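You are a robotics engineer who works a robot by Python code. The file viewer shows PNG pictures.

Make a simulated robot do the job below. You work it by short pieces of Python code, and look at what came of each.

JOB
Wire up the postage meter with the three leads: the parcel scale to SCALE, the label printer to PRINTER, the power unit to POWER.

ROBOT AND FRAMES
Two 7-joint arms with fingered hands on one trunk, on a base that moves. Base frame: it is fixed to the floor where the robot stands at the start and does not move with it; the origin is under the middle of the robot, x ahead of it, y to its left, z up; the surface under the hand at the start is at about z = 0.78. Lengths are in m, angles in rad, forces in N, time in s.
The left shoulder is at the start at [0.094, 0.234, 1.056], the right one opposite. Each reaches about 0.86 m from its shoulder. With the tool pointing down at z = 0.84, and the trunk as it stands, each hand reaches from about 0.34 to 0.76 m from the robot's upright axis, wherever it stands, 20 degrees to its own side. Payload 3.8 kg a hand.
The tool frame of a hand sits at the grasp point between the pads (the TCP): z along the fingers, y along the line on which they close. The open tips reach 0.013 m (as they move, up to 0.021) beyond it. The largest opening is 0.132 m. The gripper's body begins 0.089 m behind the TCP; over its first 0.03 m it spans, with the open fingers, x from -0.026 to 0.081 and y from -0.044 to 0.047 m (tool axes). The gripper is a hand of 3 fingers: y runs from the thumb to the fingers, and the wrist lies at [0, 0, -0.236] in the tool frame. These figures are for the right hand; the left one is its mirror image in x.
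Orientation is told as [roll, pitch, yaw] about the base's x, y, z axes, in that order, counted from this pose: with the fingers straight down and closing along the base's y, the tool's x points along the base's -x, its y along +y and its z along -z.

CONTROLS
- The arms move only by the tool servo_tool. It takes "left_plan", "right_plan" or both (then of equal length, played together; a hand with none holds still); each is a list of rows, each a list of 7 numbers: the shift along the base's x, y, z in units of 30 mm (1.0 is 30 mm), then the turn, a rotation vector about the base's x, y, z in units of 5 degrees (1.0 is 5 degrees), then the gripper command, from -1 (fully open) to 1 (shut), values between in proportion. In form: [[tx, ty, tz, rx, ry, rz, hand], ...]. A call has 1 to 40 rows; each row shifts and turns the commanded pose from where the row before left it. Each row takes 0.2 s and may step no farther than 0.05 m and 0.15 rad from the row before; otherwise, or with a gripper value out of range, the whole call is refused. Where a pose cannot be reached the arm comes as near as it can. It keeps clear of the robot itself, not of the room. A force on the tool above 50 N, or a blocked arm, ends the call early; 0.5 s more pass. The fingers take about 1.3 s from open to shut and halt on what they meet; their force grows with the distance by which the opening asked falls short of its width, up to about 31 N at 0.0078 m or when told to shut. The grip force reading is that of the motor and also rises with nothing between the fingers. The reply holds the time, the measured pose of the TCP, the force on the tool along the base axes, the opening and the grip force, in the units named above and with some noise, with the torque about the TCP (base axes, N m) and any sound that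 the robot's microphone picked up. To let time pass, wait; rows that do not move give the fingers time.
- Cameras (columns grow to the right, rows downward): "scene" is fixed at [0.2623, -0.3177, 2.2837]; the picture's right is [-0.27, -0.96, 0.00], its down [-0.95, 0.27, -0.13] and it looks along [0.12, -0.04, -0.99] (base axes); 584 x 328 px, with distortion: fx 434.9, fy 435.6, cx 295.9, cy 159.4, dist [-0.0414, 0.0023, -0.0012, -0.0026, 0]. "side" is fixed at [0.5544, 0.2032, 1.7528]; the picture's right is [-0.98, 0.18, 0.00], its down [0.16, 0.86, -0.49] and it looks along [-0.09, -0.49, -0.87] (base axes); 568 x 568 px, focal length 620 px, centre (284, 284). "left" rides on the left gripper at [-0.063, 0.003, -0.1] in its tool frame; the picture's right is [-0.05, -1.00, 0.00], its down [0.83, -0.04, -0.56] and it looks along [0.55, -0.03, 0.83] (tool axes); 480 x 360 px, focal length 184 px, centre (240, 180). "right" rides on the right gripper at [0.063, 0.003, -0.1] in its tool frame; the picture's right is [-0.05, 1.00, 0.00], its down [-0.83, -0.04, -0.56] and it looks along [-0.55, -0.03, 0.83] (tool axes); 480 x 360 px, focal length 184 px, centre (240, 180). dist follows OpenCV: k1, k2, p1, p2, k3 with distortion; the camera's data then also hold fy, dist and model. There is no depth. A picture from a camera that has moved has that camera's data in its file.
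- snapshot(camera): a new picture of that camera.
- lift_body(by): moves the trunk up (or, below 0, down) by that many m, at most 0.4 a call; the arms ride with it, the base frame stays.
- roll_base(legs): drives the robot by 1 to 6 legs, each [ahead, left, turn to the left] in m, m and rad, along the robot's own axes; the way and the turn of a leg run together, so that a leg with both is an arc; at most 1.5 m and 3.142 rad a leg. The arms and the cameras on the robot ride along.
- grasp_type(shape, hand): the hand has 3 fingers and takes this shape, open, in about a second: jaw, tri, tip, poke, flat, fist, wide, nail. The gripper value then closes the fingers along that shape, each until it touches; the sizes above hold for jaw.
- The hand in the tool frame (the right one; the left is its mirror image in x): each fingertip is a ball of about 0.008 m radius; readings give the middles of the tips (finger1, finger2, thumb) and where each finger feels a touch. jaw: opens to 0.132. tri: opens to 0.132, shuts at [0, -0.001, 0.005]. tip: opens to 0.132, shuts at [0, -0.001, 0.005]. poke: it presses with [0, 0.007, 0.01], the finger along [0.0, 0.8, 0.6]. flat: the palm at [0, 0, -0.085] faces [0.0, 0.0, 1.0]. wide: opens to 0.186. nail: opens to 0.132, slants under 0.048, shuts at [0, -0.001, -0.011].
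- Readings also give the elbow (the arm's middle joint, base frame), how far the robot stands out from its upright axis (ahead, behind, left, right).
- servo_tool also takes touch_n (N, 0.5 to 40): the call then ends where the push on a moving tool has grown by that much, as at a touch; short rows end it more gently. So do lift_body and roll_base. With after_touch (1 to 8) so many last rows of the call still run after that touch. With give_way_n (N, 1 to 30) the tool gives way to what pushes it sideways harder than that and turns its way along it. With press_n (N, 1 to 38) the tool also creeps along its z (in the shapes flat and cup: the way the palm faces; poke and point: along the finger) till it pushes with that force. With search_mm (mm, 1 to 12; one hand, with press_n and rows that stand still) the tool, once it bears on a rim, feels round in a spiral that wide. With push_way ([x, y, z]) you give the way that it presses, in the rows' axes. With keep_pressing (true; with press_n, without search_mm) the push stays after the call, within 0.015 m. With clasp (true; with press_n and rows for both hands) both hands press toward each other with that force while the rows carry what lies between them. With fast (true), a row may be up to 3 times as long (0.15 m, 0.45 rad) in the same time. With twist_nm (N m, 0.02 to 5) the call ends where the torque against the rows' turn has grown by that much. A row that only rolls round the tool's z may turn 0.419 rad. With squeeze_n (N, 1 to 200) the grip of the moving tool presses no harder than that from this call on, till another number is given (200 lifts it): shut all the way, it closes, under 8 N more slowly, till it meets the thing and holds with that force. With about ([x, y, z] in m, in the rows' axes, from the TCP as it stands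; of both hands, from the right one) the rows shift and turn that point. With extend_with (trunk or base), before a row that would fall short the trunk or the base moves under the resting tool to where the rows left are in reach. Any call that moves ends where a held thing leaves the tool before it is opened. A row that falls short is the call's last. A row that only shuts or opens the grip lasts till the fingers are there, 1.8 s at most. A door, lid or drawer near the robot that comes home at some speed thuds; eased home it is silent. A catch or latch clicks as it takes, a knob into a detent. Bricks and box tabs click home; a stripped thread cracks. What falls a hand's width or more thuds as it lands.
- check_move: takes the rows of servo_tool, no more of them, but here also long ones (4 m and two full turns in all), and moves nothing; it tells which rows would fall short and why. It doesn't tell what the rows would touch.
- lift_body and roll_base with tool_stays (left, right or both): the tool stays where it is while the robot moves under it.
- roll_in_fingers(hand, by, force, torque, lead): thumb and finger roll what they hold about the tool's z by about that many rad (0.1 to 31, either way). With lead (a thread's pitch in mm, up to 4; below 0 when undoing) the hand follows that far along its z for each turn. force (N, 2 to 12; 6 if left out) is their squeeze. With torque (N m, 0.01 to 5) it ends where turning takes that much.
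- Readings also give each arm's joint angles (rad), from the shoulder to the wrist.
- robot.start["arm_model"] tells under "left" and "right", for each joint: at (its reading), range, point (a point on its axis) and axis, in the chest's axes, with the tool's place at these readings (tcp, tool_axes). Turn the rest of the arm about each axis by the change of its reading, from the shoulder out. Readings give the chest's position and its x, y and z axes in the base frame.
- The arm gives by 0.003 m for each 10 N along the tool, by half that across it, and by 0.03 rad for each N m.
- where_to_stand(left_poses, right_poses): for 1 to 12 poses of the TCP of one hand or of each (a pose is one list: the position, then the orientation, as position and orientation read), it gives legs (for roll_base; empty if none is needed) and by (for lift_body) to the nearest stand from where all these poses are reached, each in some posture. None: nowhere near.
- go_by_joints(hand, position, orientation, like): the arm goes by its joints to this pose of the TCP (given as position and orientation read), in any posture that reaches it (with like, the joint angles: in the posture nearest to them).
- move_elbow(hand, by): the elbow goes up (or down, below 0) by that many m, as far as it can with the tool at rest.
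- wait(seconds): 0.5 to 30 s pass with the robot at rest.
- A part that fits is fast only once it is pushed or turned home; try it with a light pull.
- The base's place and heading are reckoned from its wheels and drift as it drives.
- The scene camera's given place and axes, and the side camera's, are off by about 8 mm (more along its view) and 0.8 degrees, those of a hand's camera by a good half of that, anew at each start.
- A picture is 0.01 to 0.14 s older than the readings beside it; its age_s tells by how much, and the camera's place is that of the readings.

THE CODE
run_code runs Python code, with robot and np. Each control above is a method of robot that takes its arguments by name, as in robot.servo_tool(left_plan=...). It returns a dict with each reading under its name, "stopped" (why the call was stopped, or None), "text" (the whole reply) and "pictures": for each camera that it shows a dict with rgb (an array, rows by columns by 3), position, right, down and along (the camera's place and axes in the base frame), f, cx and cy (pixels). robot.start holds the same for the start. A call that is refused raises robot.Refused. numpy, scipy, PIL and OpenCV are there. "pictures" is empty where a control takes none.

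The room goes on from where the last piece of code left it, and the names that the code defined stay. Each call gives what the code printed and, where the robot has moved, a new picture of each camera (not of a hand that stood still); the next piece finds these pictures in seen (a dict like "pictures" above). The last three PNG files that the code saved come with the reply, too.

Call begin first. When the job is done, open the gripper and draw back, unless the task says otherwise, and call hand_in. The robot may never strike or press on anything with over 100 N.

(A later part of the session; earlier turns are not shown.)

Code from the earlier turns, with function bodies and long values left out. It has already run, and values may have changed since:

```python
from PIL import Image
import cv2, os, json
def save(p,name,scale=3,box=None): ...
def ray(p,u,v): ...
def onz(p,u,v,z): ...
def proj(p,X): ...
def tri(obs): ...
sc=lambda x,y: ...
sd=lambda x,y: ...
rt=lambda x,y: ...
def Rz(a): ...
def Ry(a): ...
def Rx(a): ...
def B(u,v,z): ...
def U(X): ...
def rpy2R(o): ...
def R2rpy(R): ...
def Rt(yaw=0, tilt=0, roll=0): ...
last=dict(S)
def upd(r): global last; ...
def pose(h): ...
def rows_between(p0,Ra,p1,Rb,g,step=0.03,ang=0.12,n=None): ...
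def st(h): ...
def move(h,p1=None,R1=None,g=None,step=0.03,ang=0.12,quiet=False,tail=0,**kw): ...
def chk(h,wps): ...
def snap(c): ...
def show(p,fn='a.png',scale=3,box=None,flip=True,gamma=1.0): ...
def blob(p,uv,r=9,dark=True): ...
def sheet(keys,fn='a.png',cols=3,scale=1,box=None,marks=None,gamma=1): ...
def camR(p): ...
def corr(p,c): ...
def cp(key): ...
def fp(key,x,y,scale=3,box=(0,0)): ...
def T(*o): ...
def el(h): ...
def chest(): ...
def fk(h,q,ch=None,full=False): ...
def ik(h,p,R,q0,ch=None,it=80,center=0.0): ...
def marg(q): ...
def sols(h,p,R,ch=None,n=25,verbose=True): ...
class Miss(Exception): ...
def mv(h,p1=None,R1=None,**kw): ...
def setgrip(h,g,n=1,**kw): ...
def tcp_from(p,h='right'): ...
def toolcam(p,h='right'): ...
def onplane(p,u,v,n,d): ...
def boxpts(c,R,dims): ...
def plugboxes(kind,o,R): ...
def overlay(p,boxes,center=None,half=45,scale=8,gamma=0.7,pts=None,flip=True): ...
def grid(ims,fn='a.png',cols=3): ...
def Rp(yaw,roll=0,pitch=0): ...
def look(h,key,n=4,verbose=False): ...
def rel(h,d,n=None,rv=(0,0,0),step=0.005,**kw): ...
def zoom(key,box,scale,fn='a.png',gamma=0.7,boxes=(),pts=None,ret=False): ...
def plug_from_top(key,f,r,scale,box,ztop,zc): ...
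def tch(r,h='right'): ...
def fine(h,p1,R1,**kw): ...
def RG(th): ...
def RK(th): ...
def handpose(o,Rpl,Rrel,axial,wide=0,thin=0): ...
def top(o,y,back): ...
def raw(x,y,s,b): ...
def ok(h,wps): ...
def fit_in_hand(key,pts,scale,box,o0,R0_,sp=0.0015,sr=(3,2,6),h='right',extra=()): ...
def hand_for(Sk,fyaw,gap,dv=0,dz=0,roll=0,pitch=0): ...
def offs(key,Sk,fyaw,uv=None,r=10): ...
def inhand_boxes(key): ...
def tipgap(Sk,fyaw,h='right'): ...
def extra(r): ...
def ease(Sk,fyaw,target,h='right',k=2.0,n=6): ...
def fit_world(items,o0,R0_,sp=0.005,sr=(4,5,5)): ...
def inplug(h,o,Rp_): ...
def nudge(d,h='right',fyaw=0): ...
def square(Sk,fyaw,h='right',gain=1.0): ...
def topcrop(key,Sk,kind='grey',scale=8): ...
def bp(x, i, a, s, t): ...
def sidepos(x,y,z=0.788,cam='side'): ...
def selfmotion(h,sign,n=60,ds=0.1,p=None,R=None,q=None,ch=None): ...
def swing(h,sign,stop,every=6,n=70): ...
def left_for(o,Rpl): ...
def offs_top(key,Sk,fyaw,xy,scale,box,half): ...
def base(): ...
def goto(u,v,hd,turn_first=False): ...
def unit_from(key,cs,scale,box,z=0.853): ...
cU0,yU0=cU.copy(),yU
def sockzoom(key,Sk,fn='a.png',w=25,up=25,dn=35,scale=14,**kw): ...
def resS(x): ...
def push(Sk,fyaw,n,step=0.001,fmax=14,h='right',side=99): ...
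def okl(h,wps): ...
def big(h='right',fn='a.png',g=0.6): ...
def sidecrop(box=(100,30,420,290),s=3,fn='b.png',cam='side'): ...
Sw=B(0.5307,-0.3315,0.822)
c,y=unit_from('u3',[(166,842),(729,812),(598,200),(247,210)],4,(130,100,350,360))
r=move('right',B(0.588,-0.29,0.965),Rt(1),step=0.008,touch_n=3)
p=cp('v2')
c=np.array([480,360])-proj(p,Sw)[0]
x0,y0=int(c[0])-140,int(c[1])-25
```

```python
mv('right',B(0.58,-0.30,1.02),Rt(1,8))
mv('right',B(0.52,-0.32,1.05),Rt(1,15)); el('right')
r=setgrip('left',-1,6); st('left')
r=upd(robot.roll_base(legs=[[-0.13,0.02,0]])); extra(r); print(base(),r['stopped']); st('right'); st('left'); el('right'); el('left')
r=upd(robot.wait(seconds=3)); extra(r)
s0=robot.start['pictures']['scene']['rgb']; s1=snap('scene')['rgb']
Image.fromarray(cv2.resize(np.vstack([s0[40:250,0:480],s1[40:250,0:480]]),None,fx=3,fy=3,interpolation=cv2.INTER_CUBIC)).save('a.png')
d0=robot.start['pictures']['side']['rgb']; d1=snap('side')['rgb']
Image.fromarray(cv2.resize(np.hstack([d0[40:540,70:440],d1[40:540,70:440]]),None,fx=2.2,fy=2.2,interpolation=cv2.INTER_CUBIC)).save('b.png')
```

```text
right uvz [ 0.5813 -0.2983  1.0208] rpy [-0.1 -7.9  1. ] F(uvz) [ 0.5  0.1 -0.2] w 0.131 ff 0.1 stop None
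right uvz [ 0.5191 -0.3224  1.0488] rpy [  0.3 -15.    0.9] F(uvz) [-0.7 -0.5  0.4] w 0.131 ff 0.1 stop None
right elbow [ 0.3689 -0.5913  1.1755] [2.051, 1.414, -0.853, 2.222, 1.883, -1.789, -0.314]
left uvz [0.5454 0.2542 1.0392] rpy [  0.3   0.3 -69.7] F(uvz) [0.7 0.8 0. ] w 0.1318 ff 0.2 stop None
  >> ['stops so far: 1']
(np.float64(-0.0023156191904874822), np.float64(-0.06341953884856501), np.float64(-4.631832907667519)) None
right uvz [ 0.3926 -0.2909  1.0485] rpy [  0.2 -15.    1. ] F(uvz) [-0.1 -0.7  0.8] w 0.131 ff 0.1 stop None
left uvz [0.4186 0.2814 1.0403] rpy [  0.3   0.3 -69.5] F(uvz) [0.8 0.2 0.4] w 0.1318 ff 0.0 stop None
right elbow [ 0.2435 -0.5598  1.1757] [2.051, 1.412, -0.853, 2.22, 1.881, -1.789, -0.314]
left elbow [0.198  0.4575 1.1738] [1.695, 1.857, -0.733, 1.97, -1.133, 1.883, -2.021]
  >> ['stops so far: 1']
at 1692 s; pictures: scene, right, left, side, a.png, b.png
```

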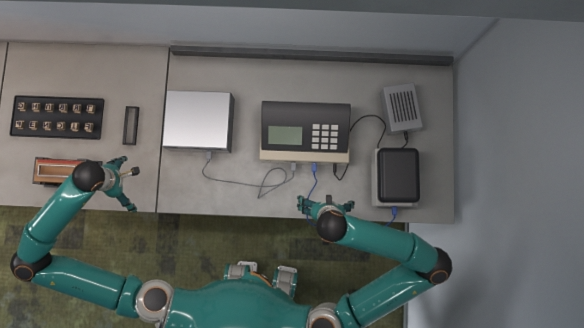

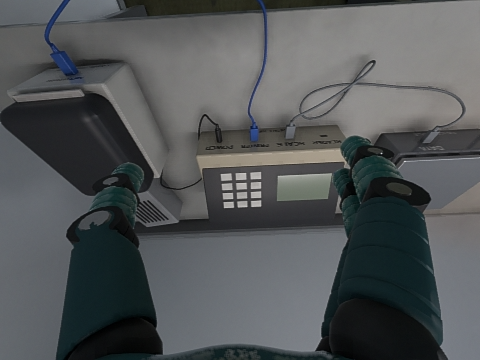

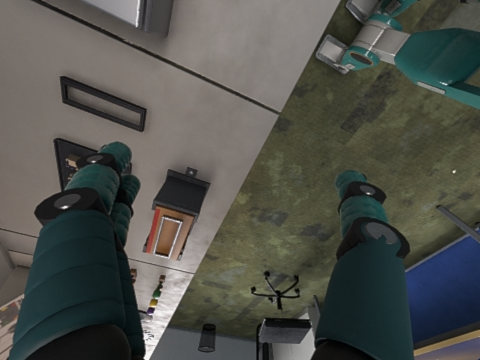

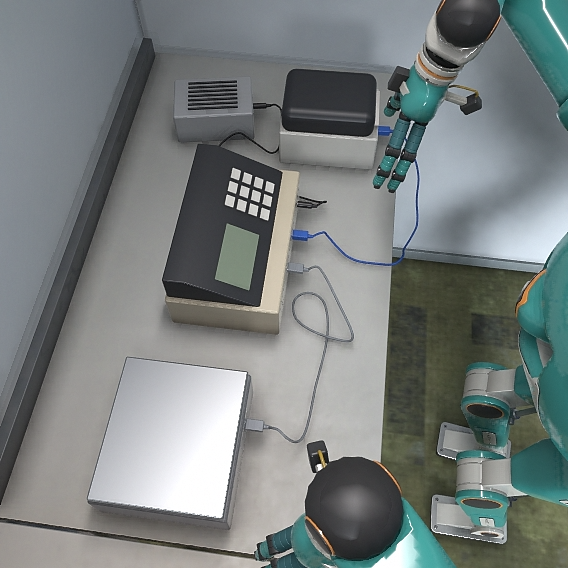

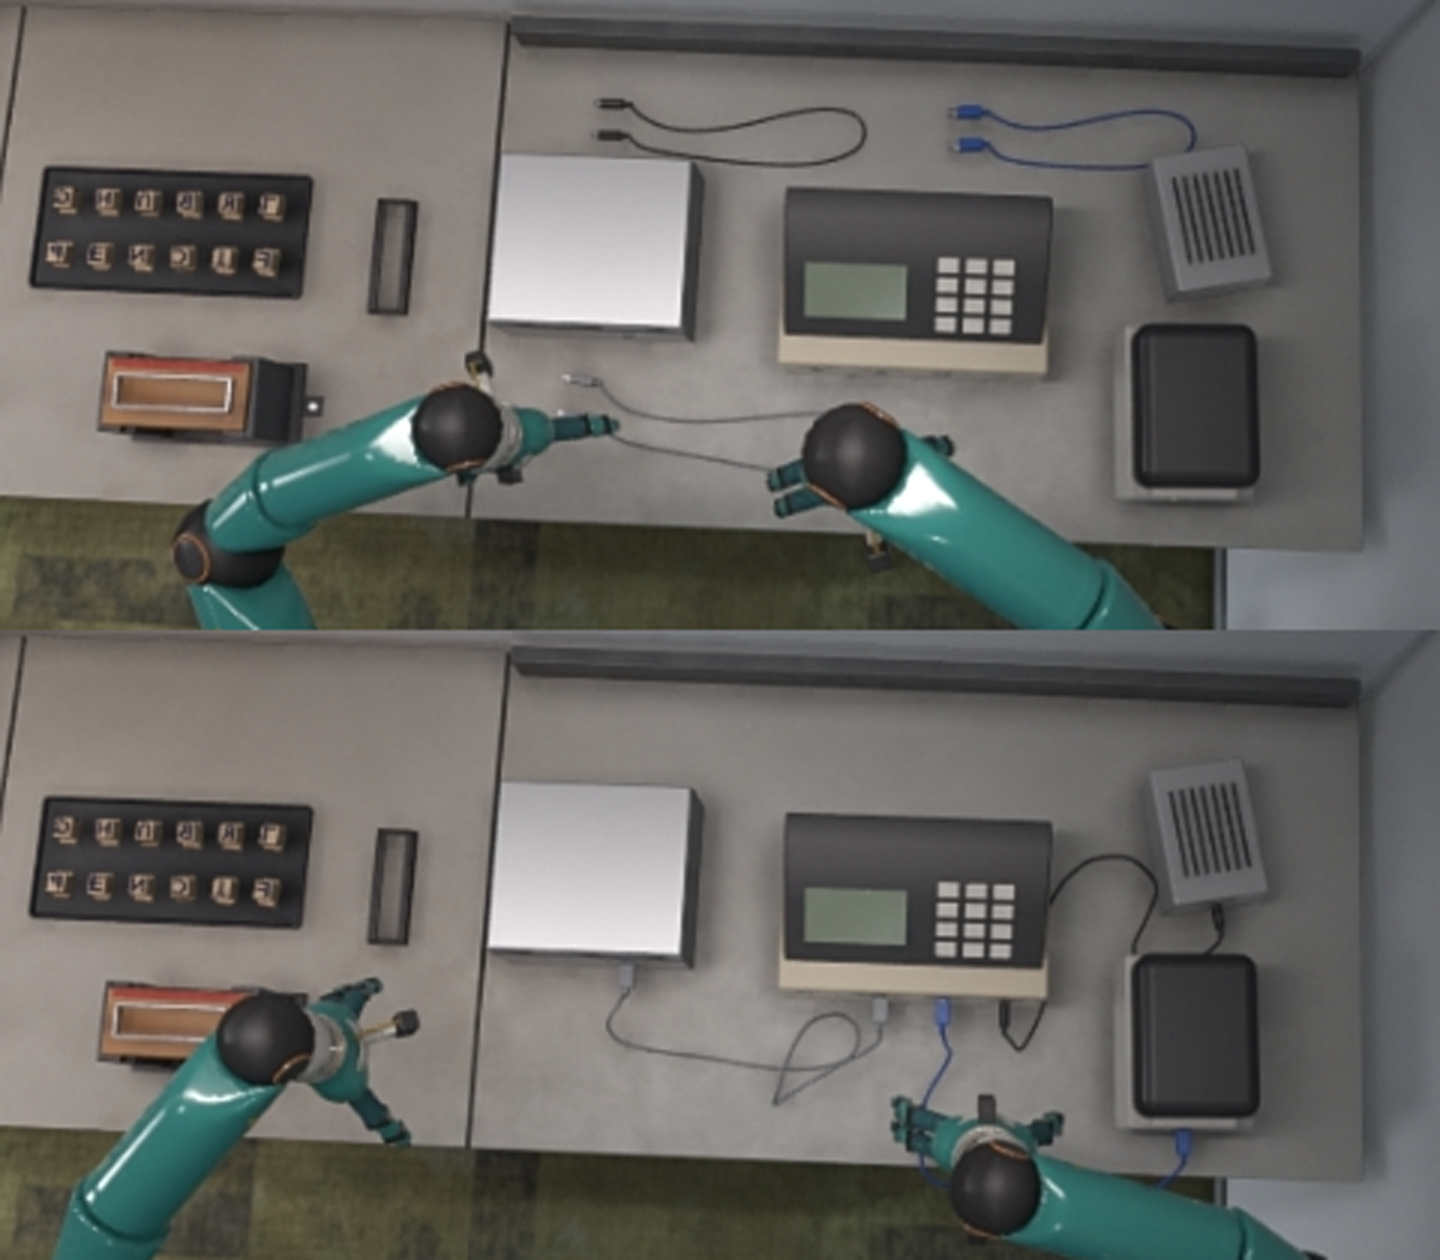

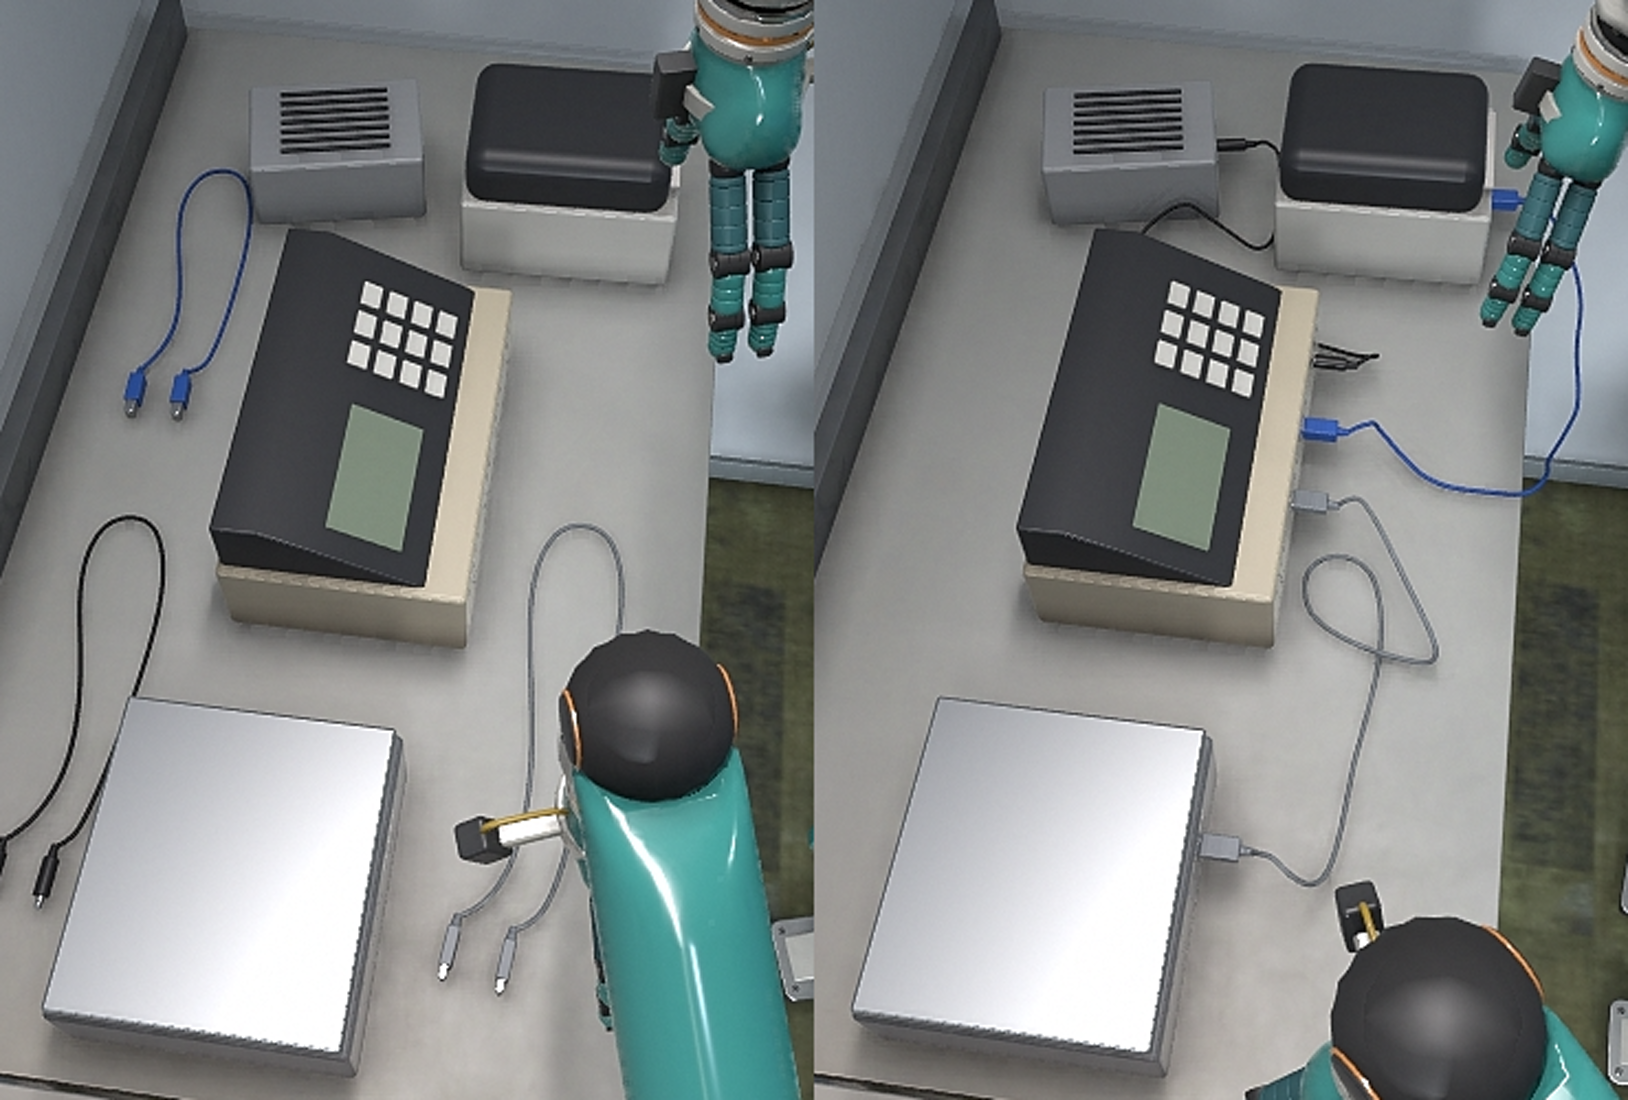

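```python
look('right','z1',n=6)
a=zoom('z1',(20,190,300,260),5,gamma=0.6,ret=True); b=zoom('z1',(340,260,480,330),10,gamma=0.6,ret=True)
Image.fromarray(np.vstack([a,b])).save('a.png')
```

```text
at 1695 s; pictures: scene, side, a.png
```

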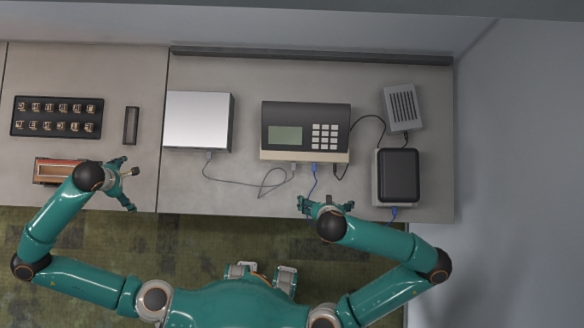

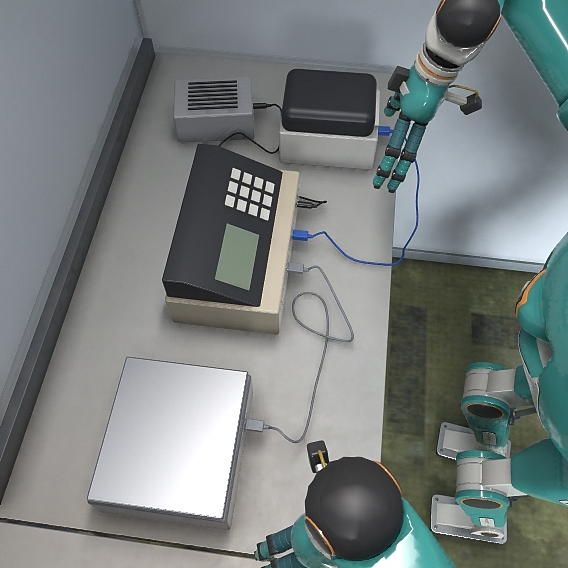

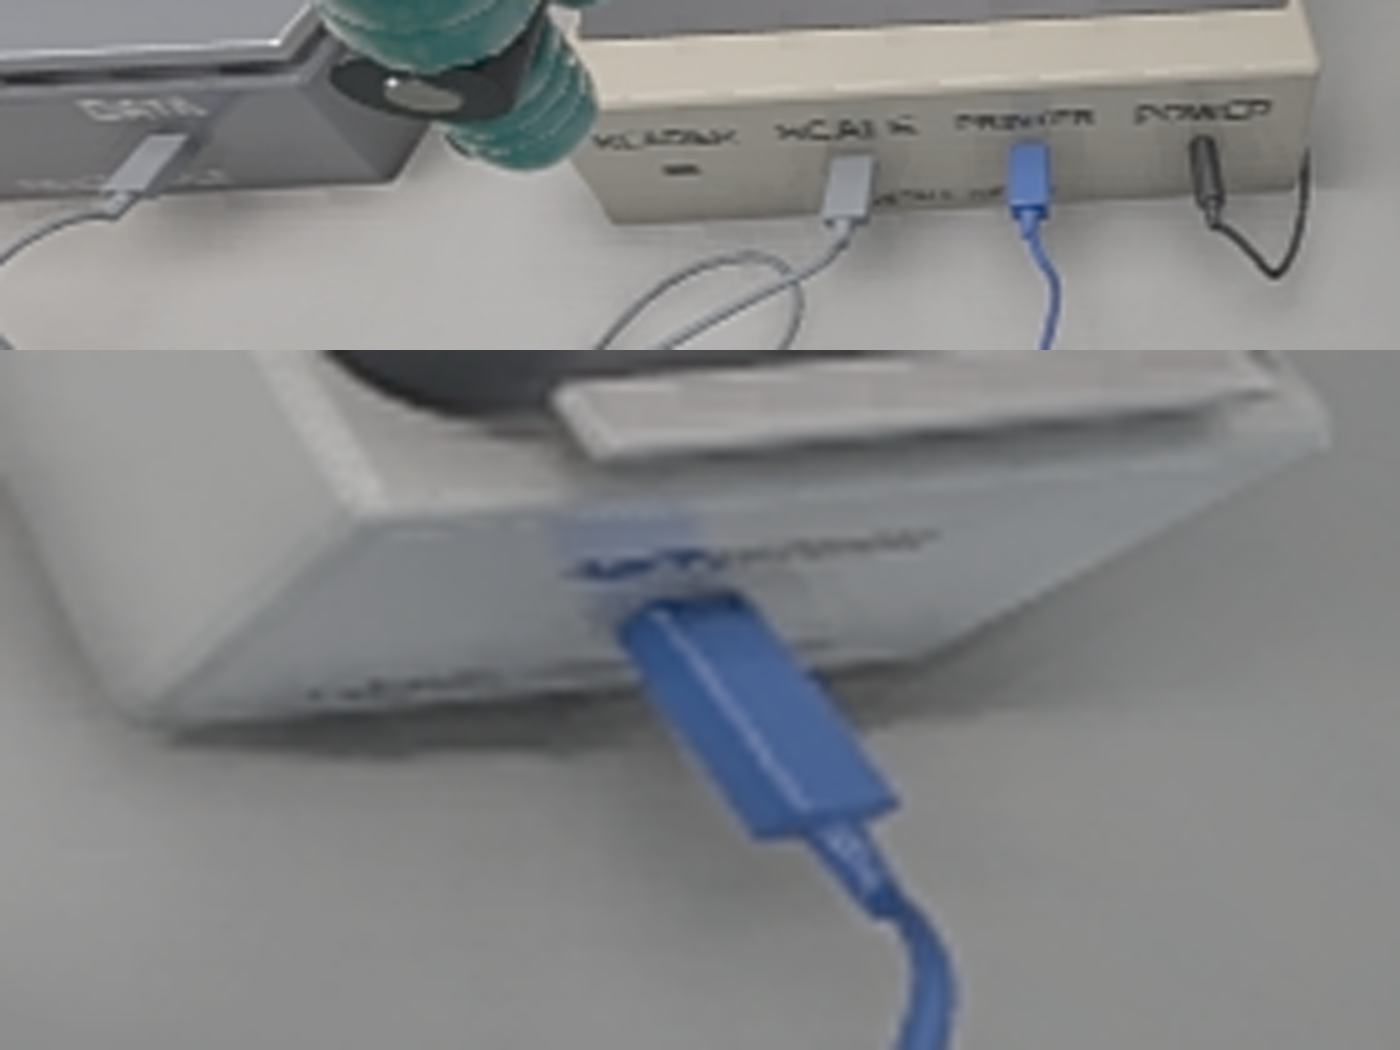

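Request:
hand_in()

```text
Handed in.
```

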